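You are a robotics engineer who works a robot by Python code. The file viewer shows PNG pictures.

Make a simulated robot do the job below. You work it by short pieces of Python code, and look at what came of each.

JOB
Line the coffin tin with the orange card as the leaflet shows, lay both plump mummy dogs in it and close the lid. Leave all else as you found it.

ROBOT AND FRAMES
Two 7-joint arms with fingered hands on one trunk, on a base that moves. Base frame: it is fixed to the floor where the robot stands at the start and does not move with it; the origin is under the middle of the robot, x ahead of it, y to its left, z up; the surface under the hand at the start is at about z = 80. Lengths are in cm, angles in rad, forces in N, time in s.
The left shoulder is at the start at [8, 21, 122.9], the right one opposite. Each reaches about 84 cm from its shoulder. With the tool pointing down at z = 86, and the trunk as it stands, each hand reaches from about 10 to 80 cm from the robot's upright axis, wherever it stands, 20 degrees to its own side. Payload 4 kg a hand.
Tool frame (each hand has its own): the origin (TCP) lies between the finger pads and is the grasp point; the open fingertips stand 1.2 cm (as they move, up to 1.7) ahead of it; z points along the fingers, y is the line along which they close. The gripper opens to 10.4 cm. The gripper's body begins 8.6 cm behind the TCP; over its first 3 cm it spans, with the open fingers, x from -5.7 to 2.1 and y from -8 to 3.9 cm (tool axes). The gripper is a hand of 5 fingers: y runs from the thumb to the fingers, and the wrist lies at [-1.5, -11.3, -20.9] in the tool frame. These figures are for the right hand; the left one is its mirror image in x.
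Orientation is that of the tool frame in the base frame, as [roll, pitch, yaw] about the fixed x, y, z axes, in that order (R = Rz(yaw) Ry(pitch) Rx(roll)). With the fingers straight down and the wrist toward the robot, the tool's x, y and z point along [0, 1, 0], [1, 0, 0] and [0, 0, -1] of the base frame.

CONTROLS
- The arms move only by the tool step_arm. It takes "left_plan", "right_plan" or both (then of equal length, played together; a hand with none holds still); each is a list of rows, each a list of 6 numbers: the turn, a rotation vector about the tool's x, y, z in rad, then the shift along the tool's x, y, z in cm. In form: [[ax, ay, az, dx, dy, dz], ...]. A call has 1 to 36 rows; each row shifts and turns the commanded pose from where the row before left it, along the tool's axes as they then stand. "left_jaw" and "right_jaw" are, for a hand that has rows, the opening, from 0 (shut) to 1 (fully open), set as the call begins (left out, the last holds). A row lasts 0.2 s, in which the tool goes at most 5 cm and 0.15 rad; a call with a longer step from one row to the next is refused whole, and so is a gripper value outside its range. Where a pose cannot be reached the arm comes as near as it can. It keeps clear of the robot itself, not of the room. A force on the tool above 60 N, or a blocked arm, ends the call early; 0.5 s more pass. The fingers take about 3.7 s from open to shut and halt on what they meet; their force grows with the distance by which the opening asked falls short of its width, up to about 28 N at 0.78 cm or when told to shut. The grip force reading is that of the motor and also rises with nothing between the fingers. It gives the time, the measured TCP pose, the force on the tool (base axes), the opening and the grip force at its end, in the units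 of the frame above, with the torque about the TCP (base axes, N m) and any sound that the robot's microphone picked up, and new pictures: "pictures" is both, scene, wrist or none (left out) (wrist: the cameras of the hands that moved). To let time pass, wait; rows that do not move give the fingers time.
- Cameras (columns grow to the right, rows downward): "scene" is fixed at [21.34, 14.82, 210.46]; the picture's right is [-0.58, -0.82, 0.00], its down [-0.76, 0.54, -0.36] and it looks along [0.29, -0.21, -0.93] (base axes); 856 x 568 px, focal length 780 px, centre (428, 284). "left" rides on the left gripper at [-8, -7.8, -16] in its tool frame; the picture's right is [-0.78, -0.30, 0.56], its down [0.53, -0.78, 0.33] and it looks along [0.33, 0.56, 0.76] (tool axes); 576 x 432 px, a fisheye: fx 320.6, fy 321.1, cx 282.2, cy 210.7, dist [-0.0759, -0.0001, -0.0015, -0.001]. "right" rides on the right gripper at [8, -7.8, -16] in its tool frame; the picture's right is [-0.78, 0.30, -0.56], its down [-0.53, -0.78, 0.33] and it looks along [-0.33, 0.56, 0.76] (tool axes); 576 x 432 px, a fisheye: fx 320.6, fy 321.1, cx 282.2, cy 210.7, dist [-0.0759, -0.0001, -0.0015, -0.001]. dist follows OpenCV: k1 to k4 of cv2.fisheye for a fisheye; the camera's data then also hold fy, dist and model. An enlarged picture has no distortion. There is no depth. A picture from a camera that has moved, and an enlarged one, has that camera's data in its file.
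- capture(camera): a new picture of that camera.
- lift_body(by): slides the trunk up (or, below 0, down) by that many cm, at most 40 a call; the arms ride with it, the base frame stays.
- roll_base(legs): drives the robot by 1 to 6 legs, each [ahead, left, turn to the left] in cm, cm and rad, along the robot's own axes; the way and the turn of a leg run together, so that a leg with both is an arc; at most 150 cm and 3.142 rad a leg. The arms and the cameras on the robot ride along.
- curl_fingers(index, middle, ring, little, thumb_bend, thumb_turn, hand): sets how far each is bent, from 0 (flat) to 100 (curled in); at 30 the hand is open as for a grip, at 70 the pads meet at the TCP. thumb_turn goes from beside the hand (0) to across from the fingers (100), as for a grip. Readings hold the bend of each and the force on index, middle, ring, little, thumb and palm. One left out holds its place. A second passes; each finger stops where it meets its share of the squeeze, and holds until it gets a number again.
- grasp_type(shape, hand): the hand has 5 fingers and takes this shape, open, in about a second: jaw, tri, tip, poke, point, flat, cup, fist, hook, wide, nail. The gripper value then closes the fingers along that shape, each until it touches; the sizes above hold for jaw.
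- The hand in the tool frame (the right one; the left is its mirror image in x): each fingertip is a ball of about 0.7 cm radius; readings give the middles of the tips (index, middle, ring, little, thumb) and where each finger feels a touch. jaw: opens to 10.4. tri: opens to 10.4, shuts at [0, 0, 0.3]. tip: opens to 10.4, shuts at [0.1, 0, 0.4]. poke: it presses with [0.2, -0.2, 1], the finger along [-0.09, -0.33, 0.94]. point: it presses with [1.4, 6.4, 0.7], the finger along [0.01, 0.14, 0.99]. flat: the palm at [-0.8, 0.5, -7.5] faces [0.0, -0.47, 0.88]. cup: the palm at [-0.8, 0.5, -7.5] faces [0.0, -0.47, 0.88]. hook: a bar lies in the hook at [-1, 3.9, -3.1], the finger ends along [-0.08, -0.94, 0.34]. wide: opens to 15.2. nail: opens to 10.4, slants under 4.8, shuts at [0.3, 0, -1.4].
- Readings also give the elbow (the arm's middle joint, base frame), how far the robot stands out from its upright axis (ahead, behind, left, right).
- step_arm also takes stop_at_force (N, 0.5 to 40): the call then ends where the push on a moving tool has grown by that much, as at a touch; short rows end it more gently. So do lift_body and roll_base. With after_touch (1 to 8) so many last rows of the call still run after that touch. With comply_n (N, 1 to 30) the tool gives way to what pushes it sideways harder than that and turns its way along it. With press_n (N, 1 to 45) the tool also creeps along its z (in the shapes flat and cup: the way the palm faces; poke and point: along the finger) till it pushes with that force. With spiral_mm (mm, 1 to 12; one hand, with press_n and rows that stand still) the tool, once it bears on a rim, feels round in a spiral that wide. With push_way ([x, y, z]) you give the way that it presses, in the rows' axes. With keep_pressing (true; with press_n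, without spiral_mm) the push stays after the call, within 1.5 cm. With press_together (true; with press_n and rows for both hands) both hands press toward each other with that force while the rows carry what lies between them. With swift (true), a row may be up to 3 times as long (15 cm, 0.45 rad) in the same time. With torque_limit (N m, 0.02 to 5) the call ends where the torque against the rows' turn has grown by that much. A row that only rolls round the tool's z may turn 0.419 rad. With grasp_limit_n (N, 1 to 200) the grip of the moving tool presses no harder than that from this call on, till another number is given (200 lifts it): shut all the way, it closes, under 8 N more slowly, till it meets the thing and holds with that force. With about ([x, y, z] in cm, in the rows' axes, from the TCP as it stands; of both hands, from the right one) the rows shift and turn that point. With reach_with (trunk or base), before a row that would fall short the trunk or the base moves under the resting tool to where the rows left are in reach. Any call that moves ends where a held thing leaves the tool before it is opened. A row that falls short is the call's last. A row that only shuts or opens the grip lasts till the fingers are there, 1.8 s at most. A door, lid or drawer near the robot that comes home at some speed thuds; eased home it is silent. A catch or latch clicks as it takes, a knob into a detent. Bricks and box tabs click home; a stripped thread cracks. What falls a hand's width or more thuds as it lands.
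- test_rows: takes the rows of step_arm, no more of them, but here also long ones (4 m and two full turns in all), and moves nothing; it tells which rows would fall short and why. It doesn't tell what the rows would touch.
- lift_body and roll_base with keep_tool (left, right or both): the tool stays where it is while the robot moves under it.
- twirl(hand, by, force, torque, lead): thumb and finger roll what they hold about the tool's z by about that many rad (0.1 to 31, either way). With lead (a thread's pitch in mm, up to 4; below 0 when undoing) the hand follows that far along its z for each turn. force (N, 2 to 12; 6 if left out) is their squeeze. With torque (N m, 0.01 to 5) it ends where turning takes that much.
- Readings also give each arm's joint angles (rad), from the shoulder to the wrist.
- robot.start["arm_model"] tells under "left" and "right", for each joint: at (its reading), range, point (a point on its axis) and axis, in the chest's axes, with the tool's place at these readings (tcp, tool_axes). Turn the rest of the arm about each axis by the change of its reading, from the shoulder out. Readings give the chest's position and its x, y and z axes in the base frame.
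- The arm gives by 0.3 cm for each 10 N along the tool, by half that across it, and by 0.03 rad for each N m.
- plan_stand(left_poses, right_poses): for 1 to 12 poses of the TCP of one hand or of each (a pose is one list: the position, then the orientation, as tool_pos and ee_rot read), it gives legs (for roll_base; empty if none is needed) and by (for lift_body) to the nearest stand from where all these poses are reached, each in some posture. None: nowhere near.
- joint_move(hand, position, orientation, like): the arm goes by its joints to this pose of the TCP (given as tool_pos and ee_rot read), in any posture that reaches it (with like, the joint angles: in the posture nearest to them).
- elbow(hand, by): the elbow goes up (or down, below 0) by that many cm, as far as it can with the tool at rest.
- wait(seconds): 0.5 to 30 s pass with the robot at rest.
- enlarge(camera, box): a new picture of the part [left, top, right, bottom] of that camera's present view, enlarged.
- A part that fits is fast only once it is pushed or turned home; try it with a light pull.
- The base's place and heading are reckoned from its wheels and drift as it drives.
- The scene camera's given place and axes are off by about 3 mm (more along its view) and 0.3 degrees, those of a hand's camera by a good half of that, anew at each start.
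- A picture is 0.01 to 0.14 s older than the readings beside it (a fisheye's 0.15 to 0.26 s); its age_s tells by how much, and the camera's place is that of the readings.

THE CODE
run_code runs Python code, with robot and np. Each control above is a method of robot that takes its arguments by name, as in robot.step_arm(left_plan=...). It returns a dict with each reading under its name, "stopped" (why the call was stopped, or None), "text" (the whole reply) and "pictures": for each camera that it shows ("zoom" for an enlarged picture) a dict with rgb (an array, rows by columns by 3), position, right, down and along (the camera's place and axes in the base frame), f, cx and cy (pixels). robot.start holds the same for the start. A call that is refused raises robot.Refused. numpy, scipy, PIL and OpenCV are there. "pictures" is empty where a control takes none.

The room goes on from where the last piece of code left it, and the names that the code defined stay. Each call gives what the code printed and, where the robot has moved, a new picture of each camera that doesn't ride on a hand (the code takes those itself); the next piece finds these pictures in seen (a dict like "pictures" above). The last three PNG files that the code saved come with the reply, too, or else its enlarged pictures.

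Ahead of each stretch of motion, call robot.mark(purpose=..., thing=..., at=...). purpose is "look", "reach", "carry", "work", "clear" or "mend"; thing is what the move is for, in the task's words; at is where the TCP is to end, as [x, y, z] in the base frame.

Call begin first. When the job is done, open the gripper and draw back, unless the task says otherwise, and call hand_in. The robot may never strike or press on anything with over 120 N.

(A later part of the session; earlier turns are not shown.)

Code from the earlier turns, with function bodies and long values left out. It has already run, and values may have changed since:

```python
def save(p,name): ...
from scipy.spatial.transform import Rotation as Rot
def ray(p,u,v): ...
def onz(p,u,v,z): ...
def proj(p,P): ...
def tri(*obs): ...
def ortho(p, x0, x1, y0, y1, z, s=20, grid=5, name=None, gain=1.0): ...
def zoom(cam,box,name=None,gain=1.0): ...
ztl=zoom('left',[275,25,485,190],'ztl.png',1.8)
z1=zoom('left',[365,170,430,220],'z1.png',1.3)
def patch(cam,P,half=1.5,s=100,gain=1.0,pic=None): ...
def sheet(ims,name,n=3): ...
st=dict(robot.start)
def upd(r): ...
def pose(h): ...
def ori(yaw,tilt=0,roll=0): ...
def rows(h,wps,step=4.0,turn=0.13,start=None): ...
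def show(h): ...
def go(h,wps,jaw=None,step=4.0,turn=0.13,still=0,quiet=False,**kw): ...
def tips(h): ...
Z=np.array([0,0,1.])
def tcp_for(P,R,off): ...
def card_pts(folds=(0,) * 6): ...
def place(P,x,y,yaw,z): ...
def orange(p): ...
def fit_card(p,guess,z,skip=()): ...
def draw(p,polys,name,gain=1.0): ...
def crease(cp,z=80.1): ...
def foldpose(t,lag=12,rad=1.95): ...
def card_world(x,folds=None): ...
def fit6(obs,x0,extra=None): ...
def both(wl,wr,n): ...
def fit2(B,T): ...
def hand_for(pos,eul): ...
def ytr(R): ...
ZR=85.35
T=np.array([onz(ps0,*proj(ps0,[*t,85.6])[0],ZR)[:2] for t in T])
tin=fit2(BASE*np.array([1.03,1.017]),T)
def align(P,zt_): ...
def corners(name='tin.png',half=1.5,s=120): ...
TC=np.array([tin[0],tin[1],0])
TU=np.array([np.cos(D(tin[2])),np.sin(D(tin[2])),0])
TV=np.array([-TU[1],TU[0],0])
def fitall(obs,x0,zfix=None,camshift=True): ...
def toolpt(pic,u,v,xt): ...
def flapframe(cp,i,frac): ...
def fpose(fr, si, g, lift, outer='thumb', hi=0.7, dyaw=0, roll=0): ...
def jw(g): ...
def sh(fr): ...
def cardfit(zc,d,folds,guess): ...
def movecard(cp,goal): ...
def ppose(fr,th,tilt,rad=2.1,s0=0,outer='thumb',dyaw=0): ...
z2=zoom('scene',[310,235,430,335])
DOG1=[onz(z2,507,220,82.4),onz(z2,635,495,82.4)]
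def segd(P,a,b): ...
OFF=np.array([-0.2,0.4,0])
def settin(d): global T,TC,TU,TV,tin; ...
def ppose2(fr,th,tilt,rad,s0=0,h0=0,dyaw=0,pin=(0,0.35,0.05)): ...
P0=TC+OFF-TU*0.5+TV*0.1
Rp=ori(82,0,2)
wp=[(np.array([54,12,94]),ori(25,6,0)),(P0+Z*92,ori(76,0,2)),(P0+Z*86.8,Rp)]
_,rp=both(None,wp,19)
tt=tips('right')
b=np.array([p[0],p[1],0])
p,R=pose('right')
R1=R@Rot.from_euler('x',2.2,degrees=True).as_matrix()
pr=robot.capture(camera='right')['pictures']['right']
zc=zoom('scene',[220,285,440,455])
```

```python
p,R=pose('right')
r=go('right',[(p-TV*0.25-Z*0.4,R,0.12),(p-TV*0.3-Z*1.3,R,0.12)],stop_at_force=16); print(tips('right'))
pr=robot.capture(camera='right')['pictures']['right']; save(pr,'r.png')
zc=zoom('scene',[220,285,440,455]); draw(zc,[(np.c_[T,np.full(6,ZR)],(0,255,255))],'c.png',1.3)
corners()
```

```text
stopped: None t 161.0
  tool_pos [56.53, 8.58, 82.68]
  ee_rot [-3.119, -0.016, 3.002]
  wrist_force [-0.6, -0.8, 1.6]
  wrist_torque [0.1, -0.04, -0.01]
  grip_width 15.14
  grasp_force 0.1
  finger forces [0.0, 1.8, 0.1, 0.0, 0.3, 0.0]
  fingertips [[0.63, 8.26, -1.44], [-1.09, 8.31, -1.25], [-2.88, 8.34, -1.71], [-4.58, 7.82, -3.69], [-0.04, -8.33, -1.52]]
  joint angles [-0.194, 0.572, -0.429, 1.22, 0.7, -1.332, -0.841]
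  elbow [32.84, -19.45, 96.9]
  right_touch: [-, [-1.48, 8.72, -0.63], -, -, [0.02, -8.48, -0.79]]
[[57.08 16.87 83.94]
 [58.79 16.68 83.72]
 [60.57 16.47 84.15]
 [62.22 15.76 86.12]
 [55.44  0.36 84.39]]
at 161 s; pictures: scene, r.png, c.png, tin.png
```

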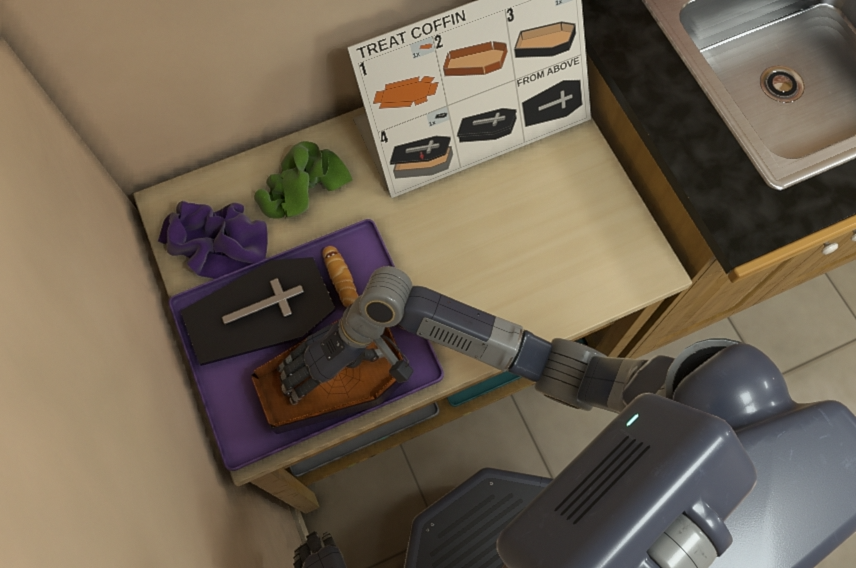

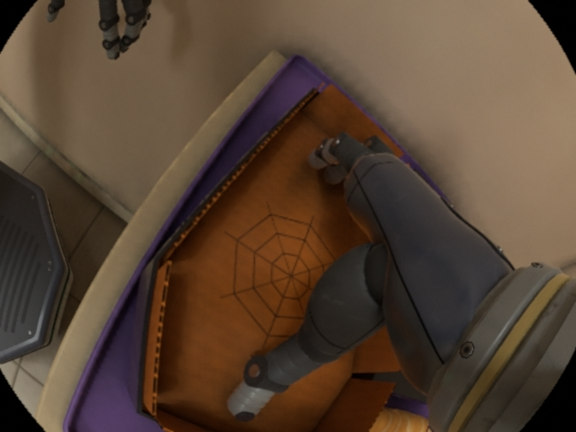

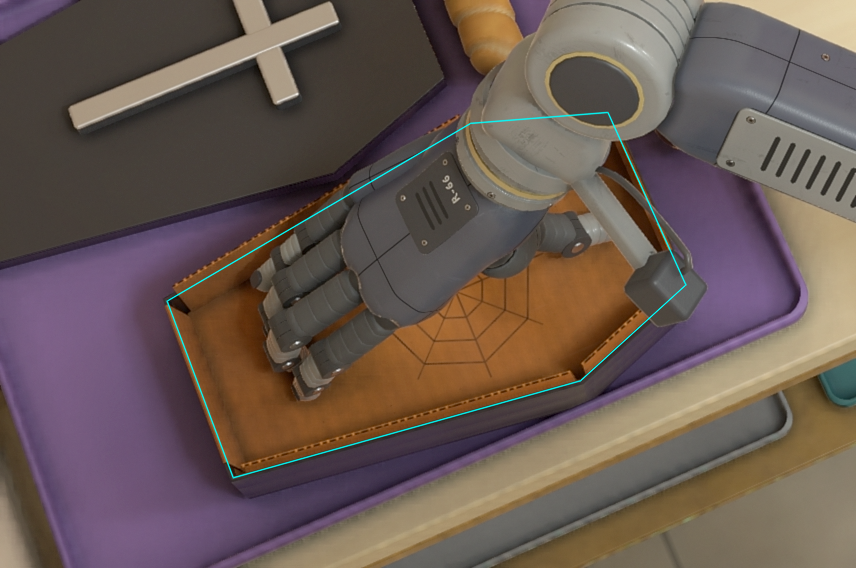

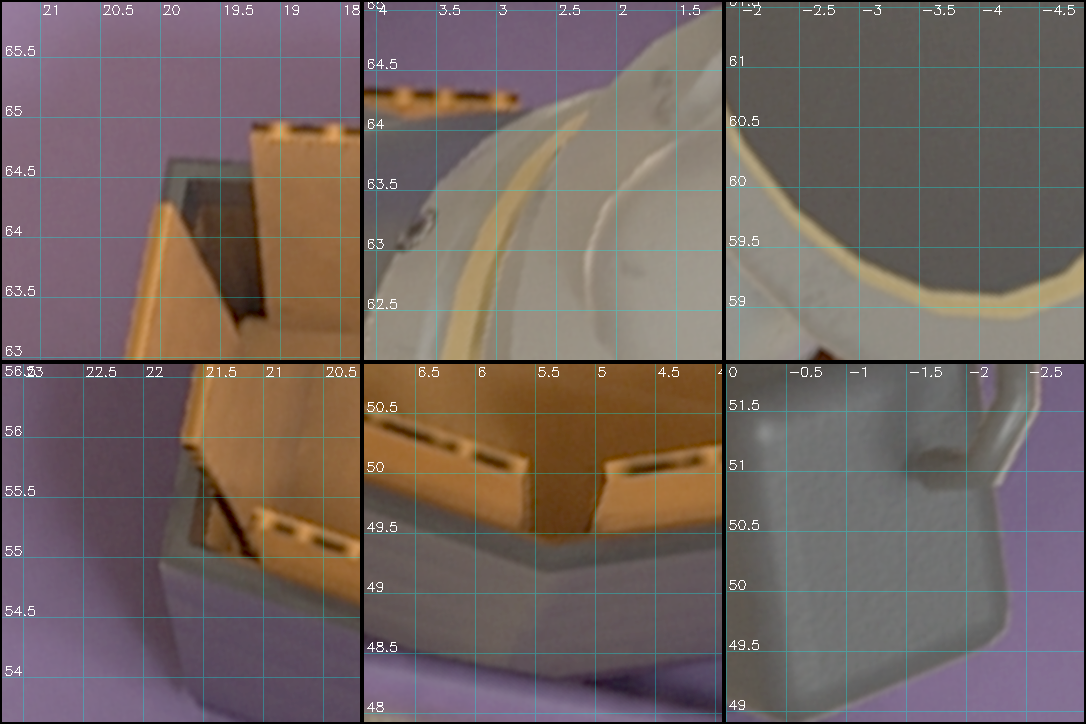

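```python
p,R=pose('right'); R=ori(82,0.7,1); b=np.array([p[0],p[1],0])+TV*0.2
r=go('right',[(b+Z*81.2,R,0.35),(b+Z*79.8,R,0.15)],stop_at_force=8); print(tips('right'))
pr=robot.capture(camera='right')['pictures']['right']; save(pr,'r.png')
zc=zoom('scene',[220,285,440,455]); draw(zc,[(np.c_[T,np.full(6,ZR)],(0,255,255))],'c.png',1.3)
corners()
```

```text
stopped: stopped in row 15 (right hand): the force on the tool changed by as much as was asked; the commanded pose now lies on the row's line, as far along as the tool got t 164.8
  tool_pos [56.73, 8.78, 80.35]
  ee_rot [3.126, -0.013, 3.003]
  wrist_force [-1.0, -0.9, 4.1]
  wrist_torque [0.14, -0.09, -0.01]
  grip_width 15.13
  grasp_force 0.1
  finger forces [0.0, 2.7, 0.0, 0.0, 1.3, 0.1]
  fingertips [[0.63, 8.26, -1.44], [-1.15, 8.41, -1.37], [-2.88, 8.34, -1.71], [-4.58, 7.82, -3.69], [-0.02, -8.43, -1.5]]
  joint angles [-0.192, 0.541, -0.417, 1.168, 0.731, -1.246, -0.911]
  elbow [32.19, -19.61, 96.48]
  right_touch: [-, [-1.39, 8.79, -0.54], -, -, [0.01, -8.38, -0.93]]
[[57.26 17.02 81.93]
 [59.05 16.93 81.84]
 [60.75 16.61 82.15]
 [62.39 15.83 84.1 ]
 [55.6   0.4  81.72]]
at 165 s; pictures: scene, r.png, c.png, tin.png
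```

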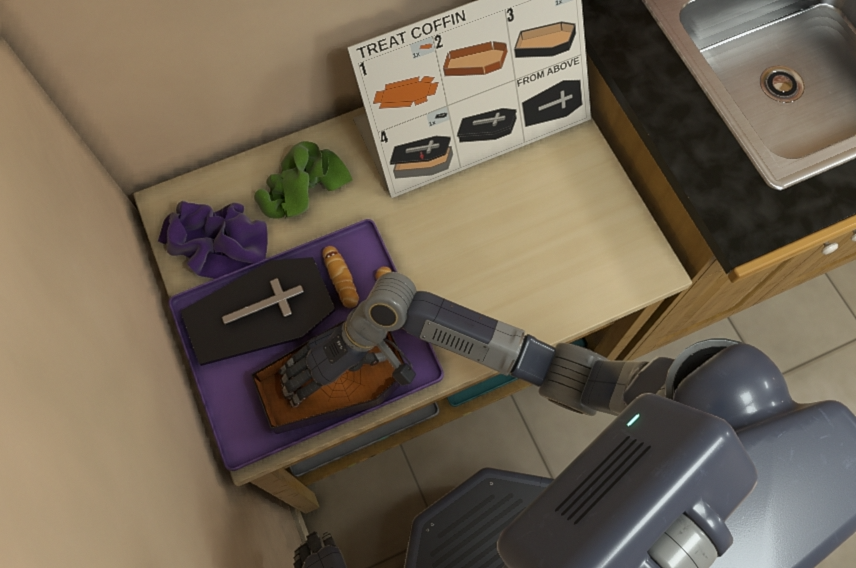

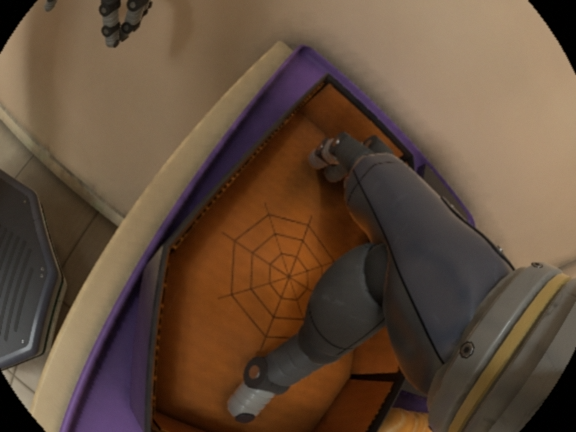

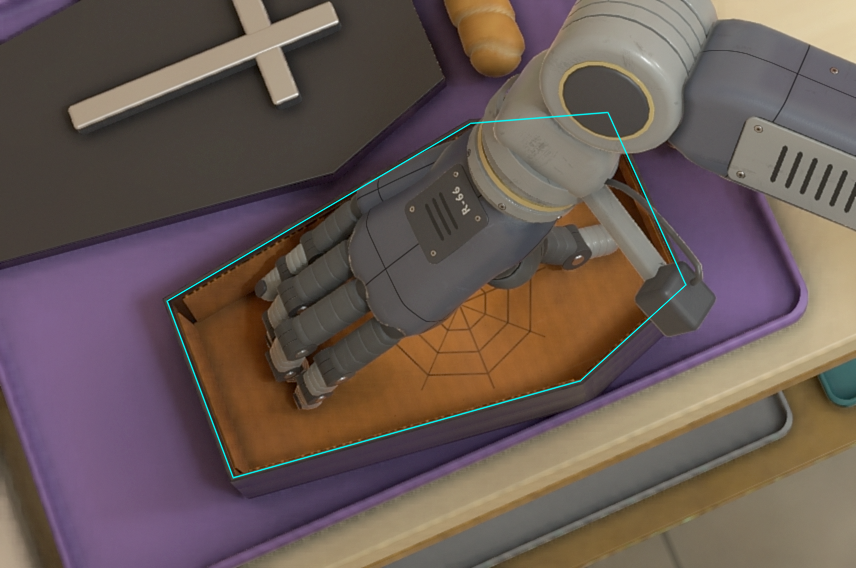

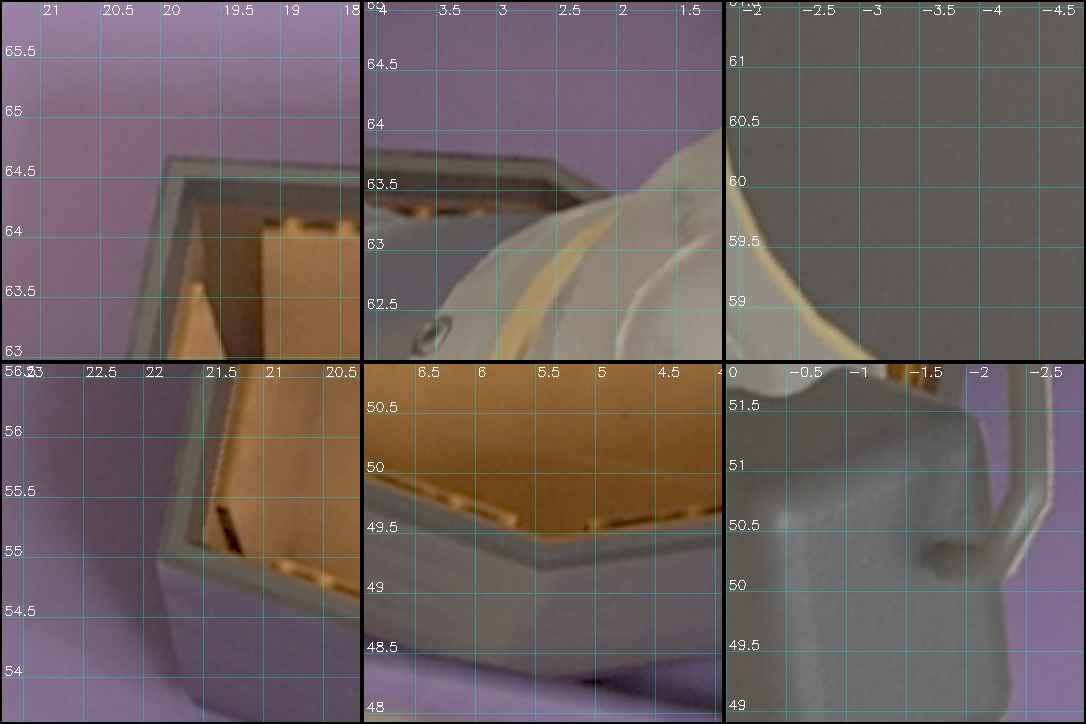

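```python
p,R=pose('right')
c1=(DOG1[0]+DOG1[1])/2; a1=DOG1[0]-DOG1[1]; a1/=np.linalg.norm(a1); y1=np.degrees(np.arctan2(a1[1],a1[0]))+90
g1=c1+OFF-a1*0.4; R1=ori(y1,-5); print(g1,y1)
robot.mark(purpose='reach',thing='plump mummy dog',at=(g1+Z*0.5).round(1).tolist())
r=go('right',[(p+Z*1.2,R,0.6),(p+Z*3.5,R,1.2)],quiet=True)
r=go('right',[(p+Z*7.5-TV*1.0,R,1.6),(np.array([60.5,-1,90.5]),ori(80,-2),2.2),(g1+Z*6.5,R1,1.5)],jaw=0.35); print(tips('right'))
zr=zoom('right',[130,130,400,400],'zr.png',1.2)
zc=zoom('scene',[240,235,460,445],'c.png',1.3)
```

```text
[62.41754279 -7.11038758 82.4       ] 79.07363662268078
stopped: None t 169.4
  tool_pos [62.45, -7.13, 89.07]
  ee_rot [-3.058, -0.005, 2.955]
  wrist_force [0.2, 0.0, 0.5]
  wrist_torque [-0.01, 0.0, 0.09]
  grip_width 5.29
  grasp_force 0.0
  finger forces [0.0, 0.0, 0.1, 0.1, 0.0, 0.1]
  fingertips [[0.62, 3.29, 0.36], [-1.14, 3.34, 0.43], [-2.74, 3.49, 0.07], [-4.24, 3.59, -1.22], [-0.01, -3.51, 0.37]]
  joint angles [0.105, 0.686, -0.339, 1.286, 0.737, -1.667, -1.018]
  elbow [35.77, -24.06, 98.71]
[[ 62.44  -3.82  88.44]
 [ 64.18  -4.11  88.36]
 [ 65.78  -4.23  88.7 ]
 [ 67.3   -4.3   89.96]
 [ 61.8  -10.6   88.99]]
at 169 s; pictures: scene, zr.png, c.png
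```

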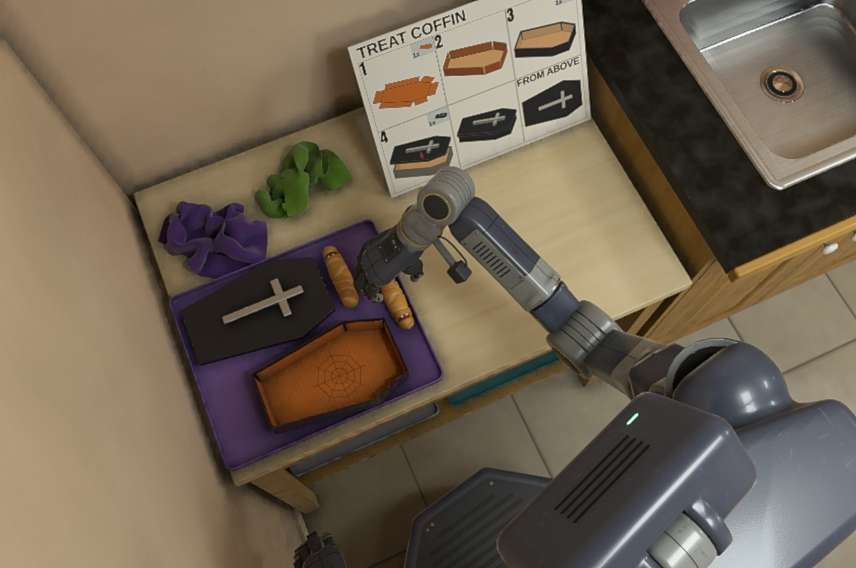

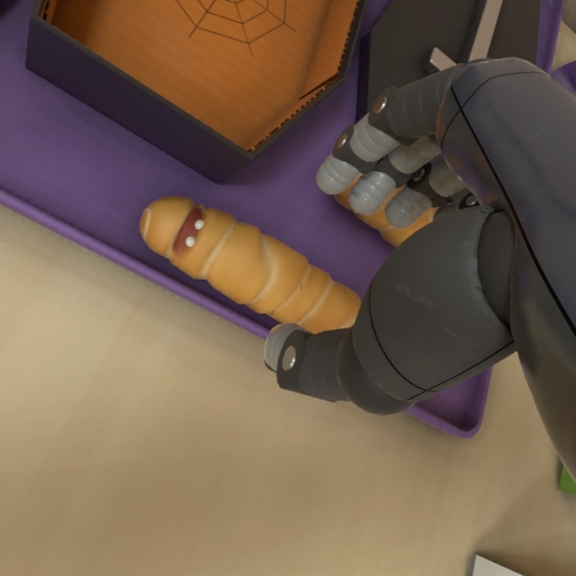

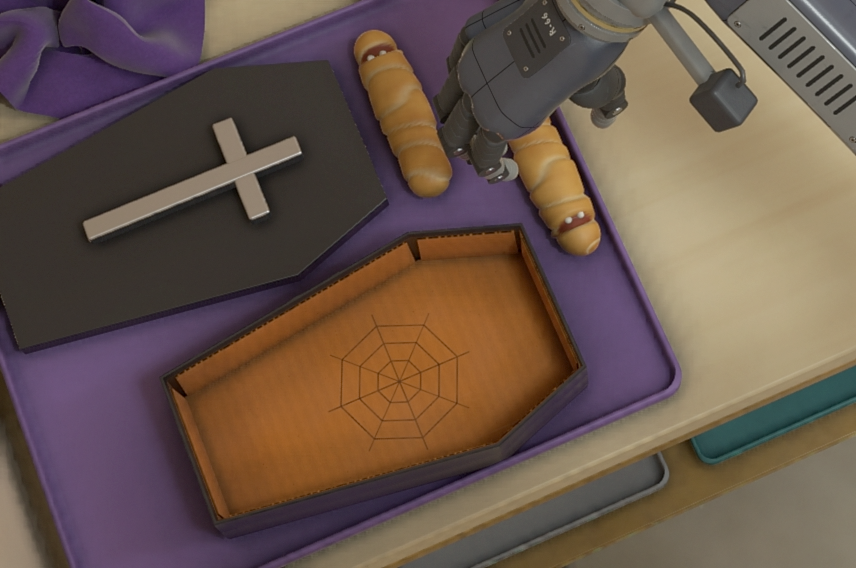

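```python
def shifted(pic):
    q=dict(pic); q['position']=np.array(pic['position'])+OFF; return q
print('eyes',tri((shifted(z2),608,461),(zr,199,224)),tri((shifted(z2),635,450),(zr,191,242)))
print('tin corner',tri((shifted(zc),522,223),(zr,248,158)), 'bottom',onz(zr,219,183,80.75))
print('dog',onz(zr,170,228,82.35).round(2),onz(zr,262,274,82.35).round(2),onz(zr,330,311,82.35).round(2), DOG1[1]+OFF)
for z in (81,81.5,82,82.5):
    a=onz(zr,150,277,z);b=onz(zr,430,419,z);c=onz(shifted(z2),640,345,z); d=(b-a)/np.linalg.norm(b-a); print(z,np.cross(d,c-a)[2].round(2),c.round(2))
```

```text
eyes (array([59.26, -6.11, 82.92]), [0.08, 0.08]) (array([59.13, -6.98, 82.87]), [0.12, 0.12])
tin corner (array([59.91, -3.23, 85.33]), [0.01, 0.01]) bottom [60.24438643 -3.17907662 80.75      ]
dog [58.29 -6.55 82.35] [63.14 -7.25 82.35] [67.24 -7.99 82.35] [57.95526243 -6.24895828 82.4       ]
81 -0.07 [62.31 -9.41 81.  ]
81.5 0.08 [62.15 -9.31 81.5 ]
82 0.24 [61.99 -9.22 82.  ]
82.5 0.39 [61.83 -9.12 82.5 ]
at 169 s; pictures: none, as the robot has not moved
```

```python
g1=np.array([62.55,-7.15,82.65])
r=go('right',[(g1+Z*1.2,R1,1.5)],quiet=True)
r=go('right',[(g1,R1,0.4)],stop_at_force=3,quiet=True); print(st['stopped'],st['right_tool_pos'])
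r=go('right',[],jaw=0,still=6,grasp_limit_n=7); print(tips('right'))
zr=zoom('right',[130,130,400,400],'zr.png',1.2)
```

```text
None [62.57, -6.96, 82.85]
stopped: None t 174.6
  tool_pos [62.57, -6.96, 82.89]
  ee_rot [-3.053, 0.002, 2.947]
  wrist_force [0.5, 0.2, 1.5]
  wrist_torque [0.03, -0.03, 0.02]
  grip_width 2.56
  grasp_force 7.0
  finger forces [3.3, 1.5, 1.5, 0.0, 6.2, 0.0]
  fingertips [[0.62, 1.93, 0.35], [-1.11, 1.9, 0.41], [-2.84, 1.76, 0.11], [-4.34, 1.47, -1.2], [0.05, -2.27, 0.38]]
  joint angles [0.099, 0.609, -0.353, 1.183, 0.705, -1.511, -1.11]
  elbow [33.73, -23.62, 97.15]
  left_mean force: [0.23, -0.05, -0.07]
  right_mean force: [0.13, 0.22, 0.69]
  right_touch: [[0.57, 1.34, 0.69], [-1.1, 1.44, 0.61], [-2.66, 1.25, 0.38], -, [-0.01, -1.8, 0.56]]
[[62.33 -4.98 82.37]
 [64.02 -5.35 82.32]
 [65.69 -5.8  82.63]
 [67.13 -6.26 83.96]
 [62.08 -9.2  82.71]]
at 175 s; pictures: scene, zr.png
```

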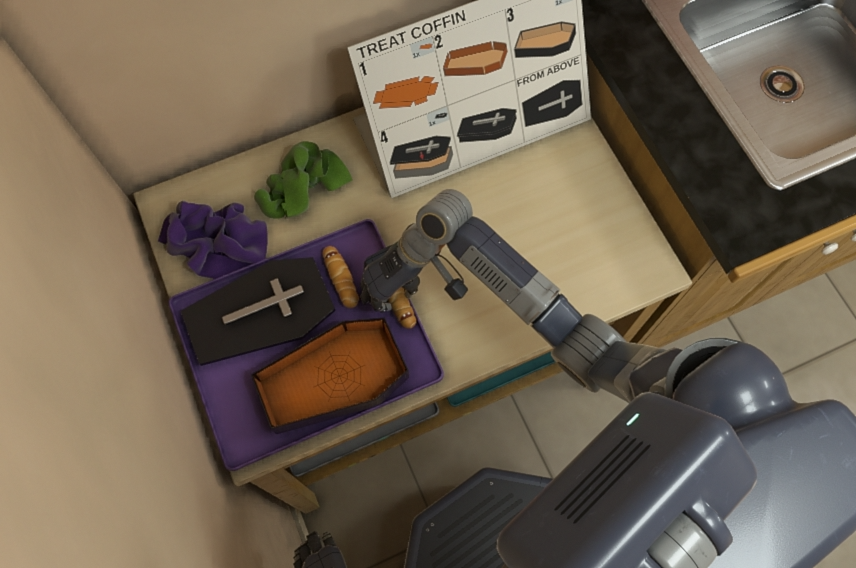

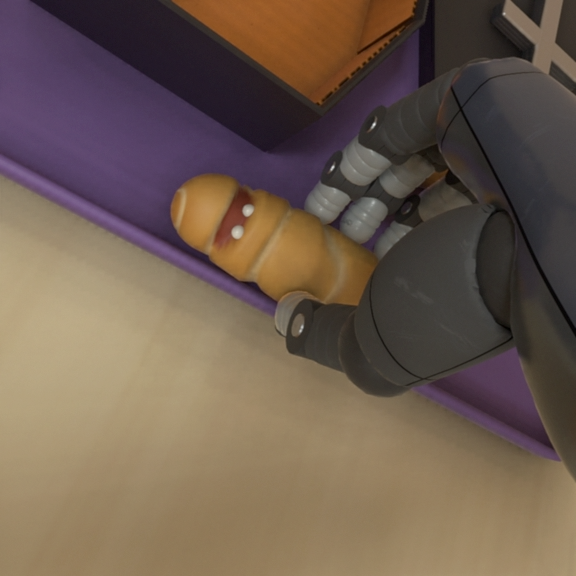

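```python
p,R=pose('right'); zg=p[2]
q1=TC+OFF-TU*2.35-TV*2.7; Q1=ori(tin[2],-10)
robot.mark(purpose='carry',thing='plump mummy dog',at=(q1+Z*(zg+0.4)).round(1).tolist())
r=go('right',[(p+Z*1.5,R,0.6),(p+Z*6.5,R,1.5)])
if st['right_finger forces'][4]>3 and st['right_grip_width']>2.2:
    _,rp=both(None,[(np.array([59,-0.5,91]),ori(35,-6)),(q1+Z*89,Q1)],17)
    upd(robot.step_arm(right_plan=rp)); show('right')
zr=zoom('right',[100,100,400,432],'zr.png',1.2)
zc=zoom('scene',[240,235,460,445],'c.png',1.3)
```

```text
stopped: stopped in row 5 (right hand): the held thing left the tool; the commanded pose is now the measured one t 175.9
  tool_pos [62.51, -7.07, 86.5]
  ee_rot [-3.053, 0.002, 2.945]
  wrist_force [-0.1, 0.1, -0.1]
  wrist_torque [0.01, 0.0, 0.0]
  grip_width 1.16
  grasp_force 0.0
  finger forces [0.0, 0.1, 0.1, 0.1, 0.0, 0.0]
  fingertips [[0.67, 1.03, 0.42], [-1.11, 1.29, 0.31], [-2.83, 1.34, 0.01], [-4.28, 0.88, -1.17], [-0.03, -1.29, 0.23]]
  joint angles [0.099, 0.648, -0.344, 1.253, 0.714, -1.599, -1.051]
  elbow [35.08, -23.74, 97.84]
at 176 s; pictures: scene, zr.png, c.png
```

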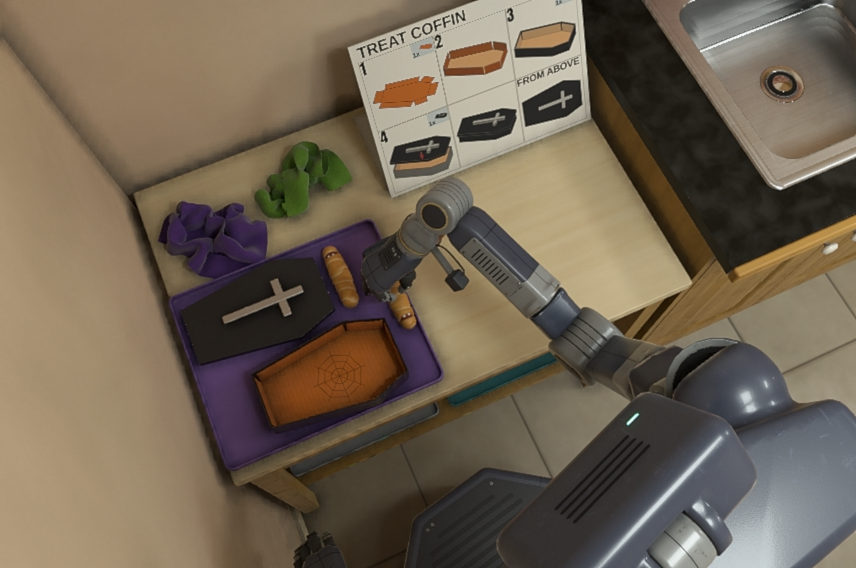

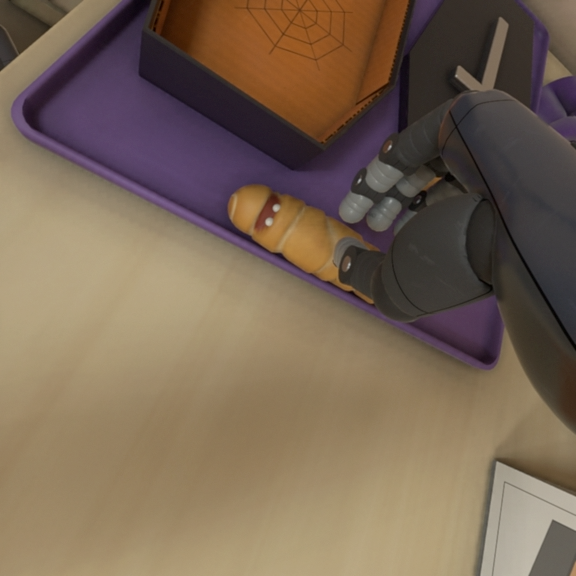

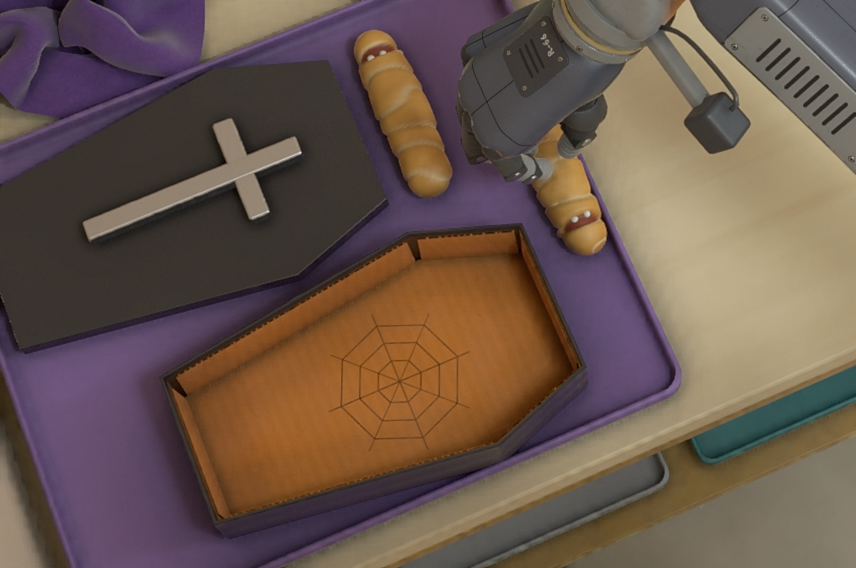

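```python
za=zoom('right',[190,180,340,330],'za.png',1.3)
zb=zoom('scene',[355,255,455,340],'zb.png',1.3)
pl=robot.capture(camera='left')['pictures']['left']; save(pl,'l.png')
# right rim of the tray in the early left picture, now in the wrist picture
for z in (81,81.5,82):
    def yat(pic,a,b,off=0*OFF):
        A_,B_=onz(pic,*a,z)+off,onz(pic,*b,z)+off; return round(float(A_[1]+(B_[1]-A_[1])*(60-A_[0])/(B_[0]-A_[0])),2)
    print(z,'left',yat(ztl,(380,68),(560,266),np.array([-0.3,0.1,0])),'wrist',yat(zr,(60,151),(440,345)),'scene',yat(zc,(590,178),(668,352),OFF))
```

```text
81 left -8.85 wrist -8.67 scene -8.96
81.5 left -8.62 wrist -8.76 scene -8.9
82 left -8.38 wrist -8.86 scene -8.84
at 176 s; pictures: za.png, zb.png, l.png
```

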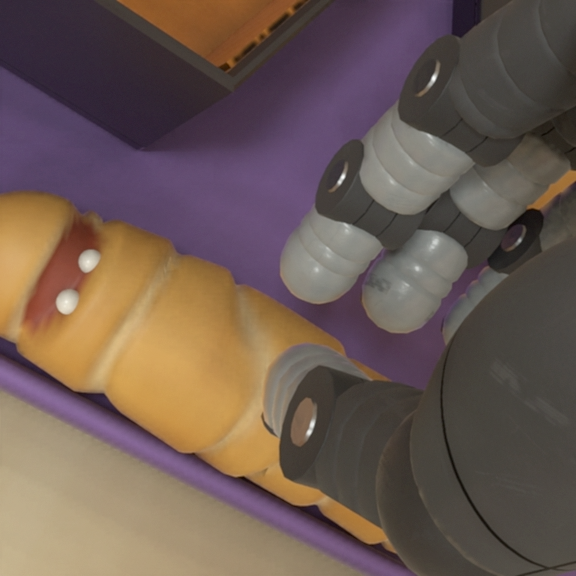

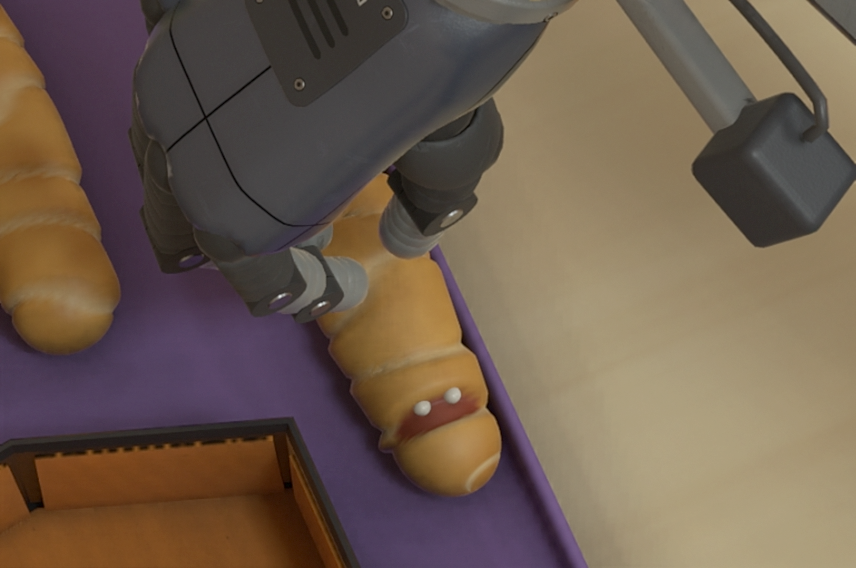

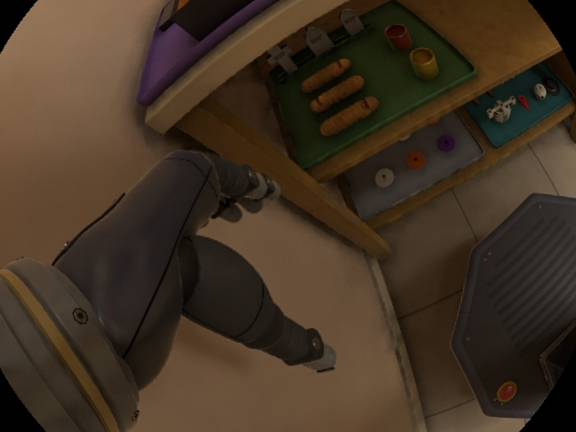

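```python
print('eyes',tri((shifted(zb),422,408),(za,88,260)),tri((shifted(zb),452,396),(za,67,301)))
print('eyes early',tri((z2,608,461),(ztl,420,165)),tri((z2,635,450),(ztl,436,156)))
for z in (81.9,):
    print('scene',(onz(zb,445,445,z)+OFF).round(2),(onz(zb,388,303,z)+OFF).round(2),'wrist',onz(zr,251,207,z).round(2),onz(zr,312,241,z).round(2))
zs=zoom('left',[290,45,400,145],'zs.png',1.3)
print('shelf dog ends',tri((z1,80,365),(pl,320,131)),tri((z1,455,222),(pl,379,101)))
```

```text
eyes (array([59.  , -6.44, 83.08]), [0.1, 0.1]) (array([58.85, -7.26, 83.03]), [0.11, 0.11])
eyes early (array([59.39, -6.24, 83.34]), [0.24, 0.24]) (array([59.25, -7.1 , 83.26]), [0.27, 0.27])
scene [58.07 -6.55 81.9 ] [62.16 -7.56 81.9 ] wrist [58.12 -6.42 81.9 ] [62.26 -7.23 81.9 ]
shelf dog ends (array([63.32, 20.53, 50.3 ]), [0.06, 0.06]) (array([61.44,  8.6 , 48.83]), [0.1, 0.1])
at 176 s; pictures: zs.png
```

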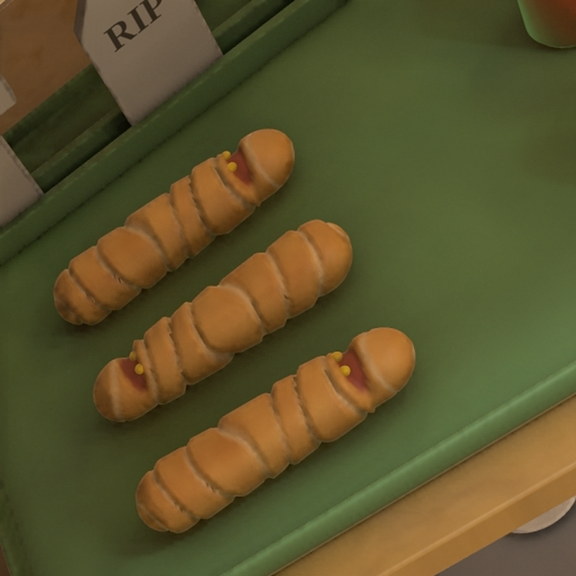

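```python
R1=ori(77.8,-7); g1=np.array([62.65,-7.42,82.1])
robot.mark(purpose='mend',thing='plump mummy dog',at=g1.round(1).tolist())
rw=[[0.]*6]*3+rows('right',[(g1+Z*3.0,R1,0.4),(g1+Z*1.0,R1,0.6)])
r=upd(robot.step_arm(right_plan=rw,right_jaw=4.8/15.2)); print(st['right_grip_width'],st['right_finger forces'])
r=go('right',[(g1,R1,0.25)],stop_at_force=3,still=2); print(tips('right'))
za=zoom('right',[150,170,380,390],'za.png',1.3)
```

```text
4.7 [0.1, 0.0, 0.0, 0.0, 0.0, 0.0]
stopped: None t 180.8
  tool_pos [62.54, -7.37, 82.21]
  ee_rot [-3.017, 0.001, 2.928]
  wrist_force [-0.3, 0.1, 0.0]
  wrist_torque [-0.01, -0.02, 0.01]
  grip_width 4.7
  grasp_force 0.1
  finger forces [0.2, 0.1, 0.0, 0.0, 0.0, 0.0]
  fingertips [[0.52, 3.15, 0.39], [-1.09, 3.08, 0.38], [-2.81, 3.23, 0.01], [-4.33, 3.44, -1.22], [-0.08, -3.27, 0.33]]
  joint angles [0.094, 0.606, -0.361, 1.176, 0.668, -1.504, -1.087]
  elbow [33.64, -23.31, 97.23]
  left_mean force: [0.32, -0.16, -0.05]
  right_mean force: [-0.3, -0.32, 0.42]
[[ 62.68  -4.25  81.43]
 [ 64.24  -4.66  81.45]
 [ 65.97  -4.83  81.8 ]
 [ 67.53  -4.8   83.  ]
 [ 61.92 -10.6   82.29]]
at 181 s; pictures: scene, za.png
```

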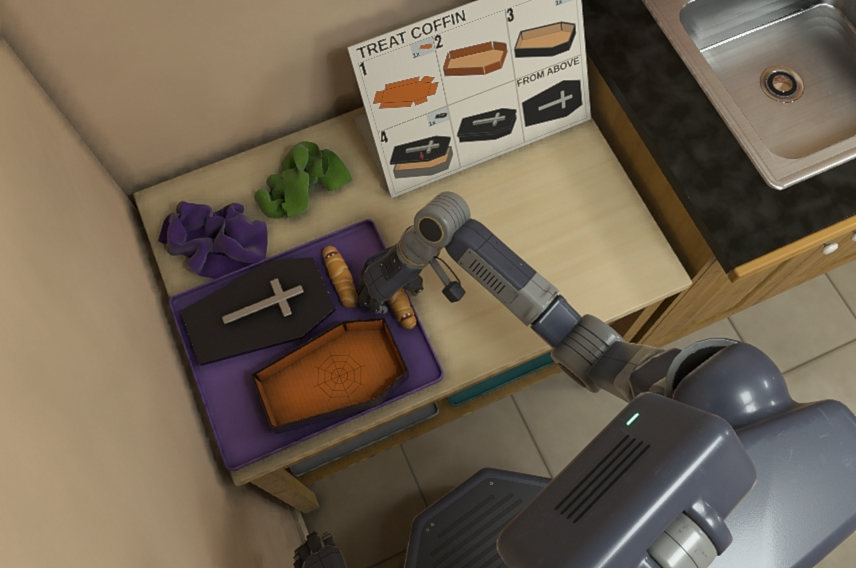

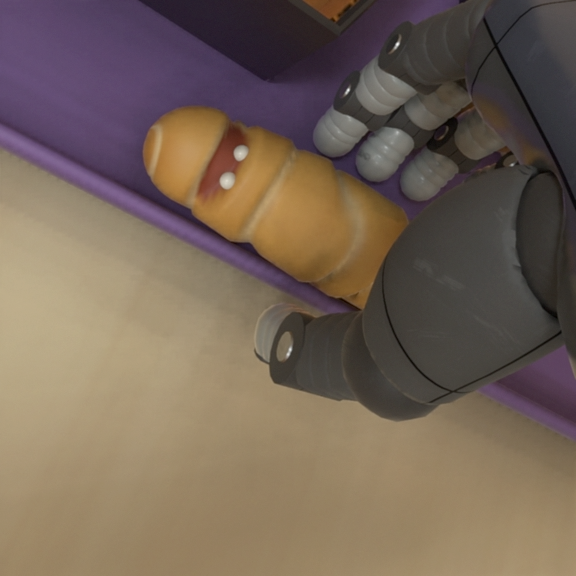

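```python
p,R=pose('right')
r=go('right',[(p-Z*0.15,R)],jaw=0,still=5,grasp_limit_n=9); print(tips('right'))
za=zoom('right',[150,170,380,390],'za.png',1.3)
```

```text
stopped: None t 182.5
  tool_pos [62.44, -7.43, 82.04]
  ee_rot [-3.017, 0.001, 2.93]
  wrist_force [-1.8, -0.7, 2.3]
  wrist_torque [-0.01, 0.02, 0.04]
  grip_width 2.68
  grasp_force 8.9
  finger forces [5.0, 1.4, 2.1, 0.0, 9.0, 0.0]
  fingertips [[0.62, 1.96, 0.58], [-1.02, 2.07, 0.44], [-2.74, 2.05, -0.01], [-4.28, 1.8, -1.19], [0.03, -2.44, 0.27]]
  joint angles [0.094, 0.607, -0.361, 1.171, 0.668, -1.503, -1.089]
  elbow [33.67, -23.61, 97.34]
  left_mean force: [0.1, 0.1, -0.05]
  right_mean force: [-0.11, 0.37, 1.55]
  right_touch: [[0.62, 1.55, 0.41], [-1.11, 1.64, 0.06], [-2.66, 1.44, 0.07], -, [0.02, -1.94, 0.38]]
[[62.23 -5.47 81.22]
 [63.86 -5.69 81.35]
 [65.55 -6.02 81.8 ]
 [67.03 -6.44 83.  ]
 [61.9  -9.82 82.08]]
at 182 s; pictures: scene, za.png
```

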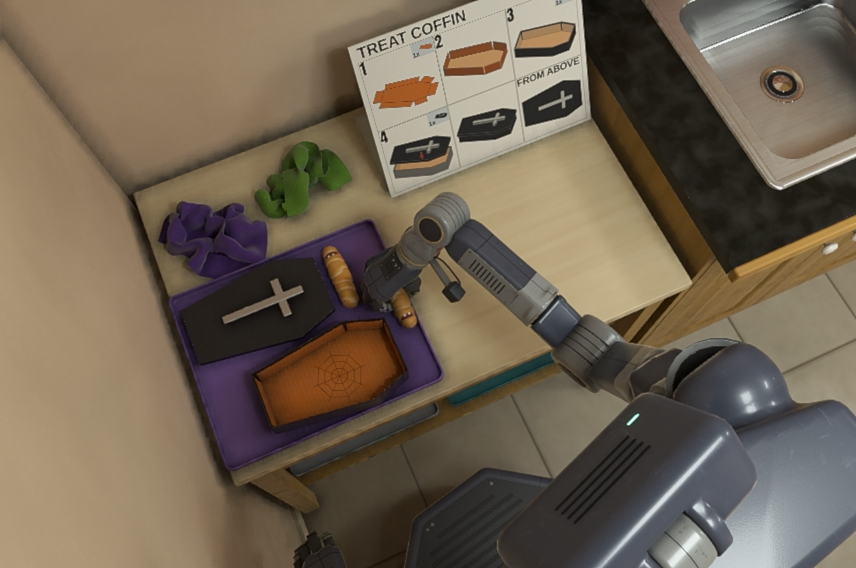

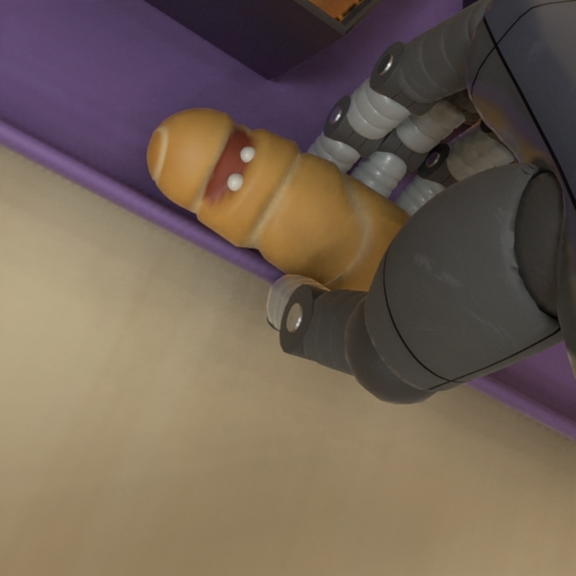

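```python
p,R=pose('right'); zg=p[2]
q1=TC+OFF-TU*2.2-TV*2.8; Q1=ori(tin[2],-7)
robot.mark(purpose='carry',thing='plump mummy dog',at=(q1+Z*(zg+0.7)).round(1).tolist())
r=go('right',[(p+Z*1.5,R,0.5),(p+Z*6.5,R,1.5)])
if st['right_finger forces'][4]>3 and st['right_grip_width']>2.3:
    _,rp=both(None,[(np.array([59,-0.5,90]),ori(35,-7)),(q1+Z*88.3,Q1)],17)
    upd(robot.step_arm(right_plan=rp)); show('right')
zr=zoom('right',[100,100,400,432],'zr.png',1.2)
zc=zoom('scene',[240,235,460,445],'c.png',1.3)
```

```text
stopped: None t 184.3
  tool_pos [62.51, -7.42, 88.52]
  ee_rot [-3.017, 0.004, 2.935]
  wrist_force [0.3, 0.0, -0.2]
  wrist_torque [0.01, -0.02, -0.01]
  grip_width 2.7
  grasp_force 8.9
  finger forces [4.8, 1.6, 1.6, 0.0, 7.9, 0.0]
  fingertips [[0.61, 2.04, 0.43], [-1.02, 2.07, 0.44], [-2.76, 2.05, 0.03], [-4.28, 1.8, -1.19], [0.1, -2.28, 0.28]]
  joint angles [0.093, 0.679, -0.347, 1.29, 0.691, -1.662, -0.995]
  elbow [35.57, -23.82, 98.59]
  right_touch: [[0.65, 1.55, 0.2], [-1.12, 1.54, 0.07], [-2.67, 1.47, -0.1], -, [0.03, -1.84, 0.09]]
stopped: None t 188.2
  tool_pos [54.47, 7.37, 88.46]
  ee_rot [-3.019, 0.002, 1.371]
  wrist_force [-0.7, -0.2, -0.7]
  wrist_torque [0.02, -0.01, 0.03]
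  grip_width 2.71
  grasp_force 9.0
  finger forces [5.2, 1.4, 1.7, 0.0, 8.1, 0.0]
  fingertips [[0.61, 2.04, 0.43], [-1.02, 2.07, 0.44], [-2.76, 2.05, 0.03], [-4.28, 1.8, -1.19], [-0.04, -2.31, 0.23]]
  joint angles [-0.532, 0.564, -0.405, 1.475, -0.255, -1.751, 1.026]
  elbow [31.33, -14.95, 96.63]
  right_touch: [[0.59, 1.48, 0.23], [-1.1, 1.69, 0.07], [-2.89, 1.56, -0.07], -, [-0.05, -1.73, 0.11]]
at 188 s; pictures: scene, zr.png, c.png
```

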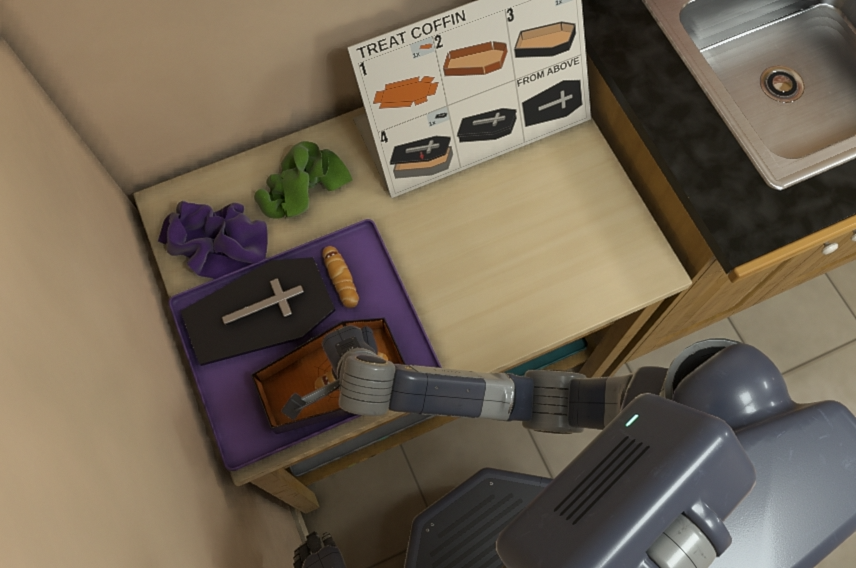

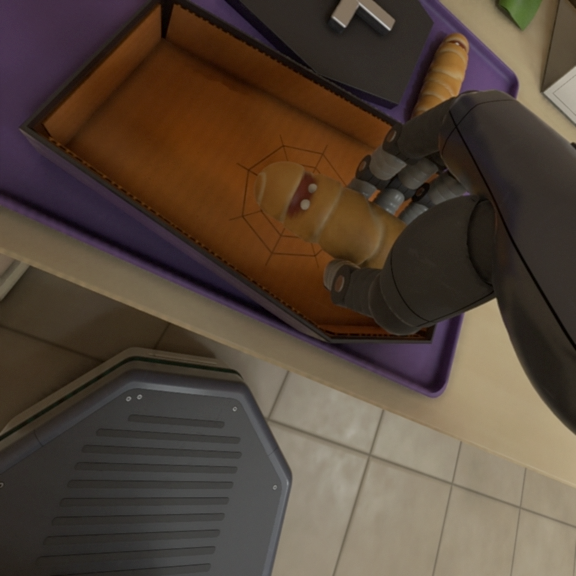

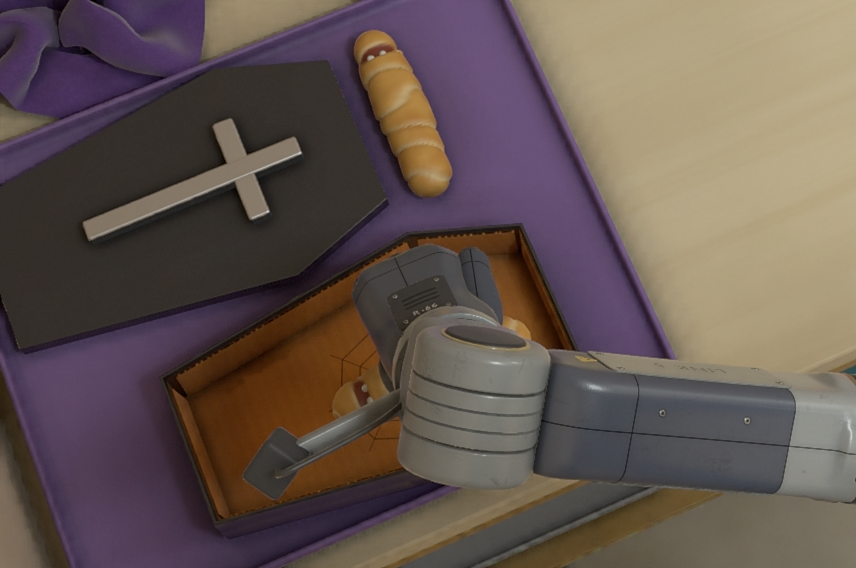

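```python
print('tin corners by wrist',(onz(zr,31,128,ZR)[:2]-T[5]).round(2),(onz(zr,330,336,ZR)[:2]-T[4]).round(2))
r=go('right',[(q1+Z*84,Q1,0.9)],quiet=True,stop_at_force=5); print(st['stopped'],st['right_wrist_force'])
r=go('right',[(q1+Z*82.4,Q1,0.2)],stop_at_force=2.5); print(tips('right'))
za=zoom('right',[130,130,400,400],'za.png',1.5)
```

```text
tin corners by wrist [-0.33  0.14] [-0.24  0.44]
None [0.3, 0.1, -0.4]
stopped: None t 192.6
  tool_pos [54.78, 7.26, 82.58]
  ee_rot [-3.022, -0.005, 1.373]
  wrist_force [0.2, 0.2, 1.1]
  wrist_torque [0.06, 0.01, -0.02]
  grip_width 2.81
  grasp_force 8.7
  finger forces [6.9, 2.0, 1.7, 0.0, 8.6, 0.0]
  fingertips [[0.61, 2.04, 0.43], [-1.09, 2.09, 0.26], [-2.66, 2.02, 0.08], [-4.28, 1.8, -1.19], [-0.04, -2.31, 0.23]]
  joint angles [-0.525, 0.478, -0.414, 1.379, -0.279, -1.576, 1.082]
  elbow [29.11, -16.57, 95.4]
  right_touch: [[0.69, 1.68, 0.45], [-0.99, 1.62, 0.08], [-2.68, 1.58, -0.14], -, [0.01, -1.76, 0.11]]
[[56.84  7.47 81.91]
 [56.57  5.79 82.07]
 [56.21  4.26 82.25]
 [55.83  2.68 83.53]
 [52.5   7.68 82.63]]
at 193 s; pictures: scene, za.png
```

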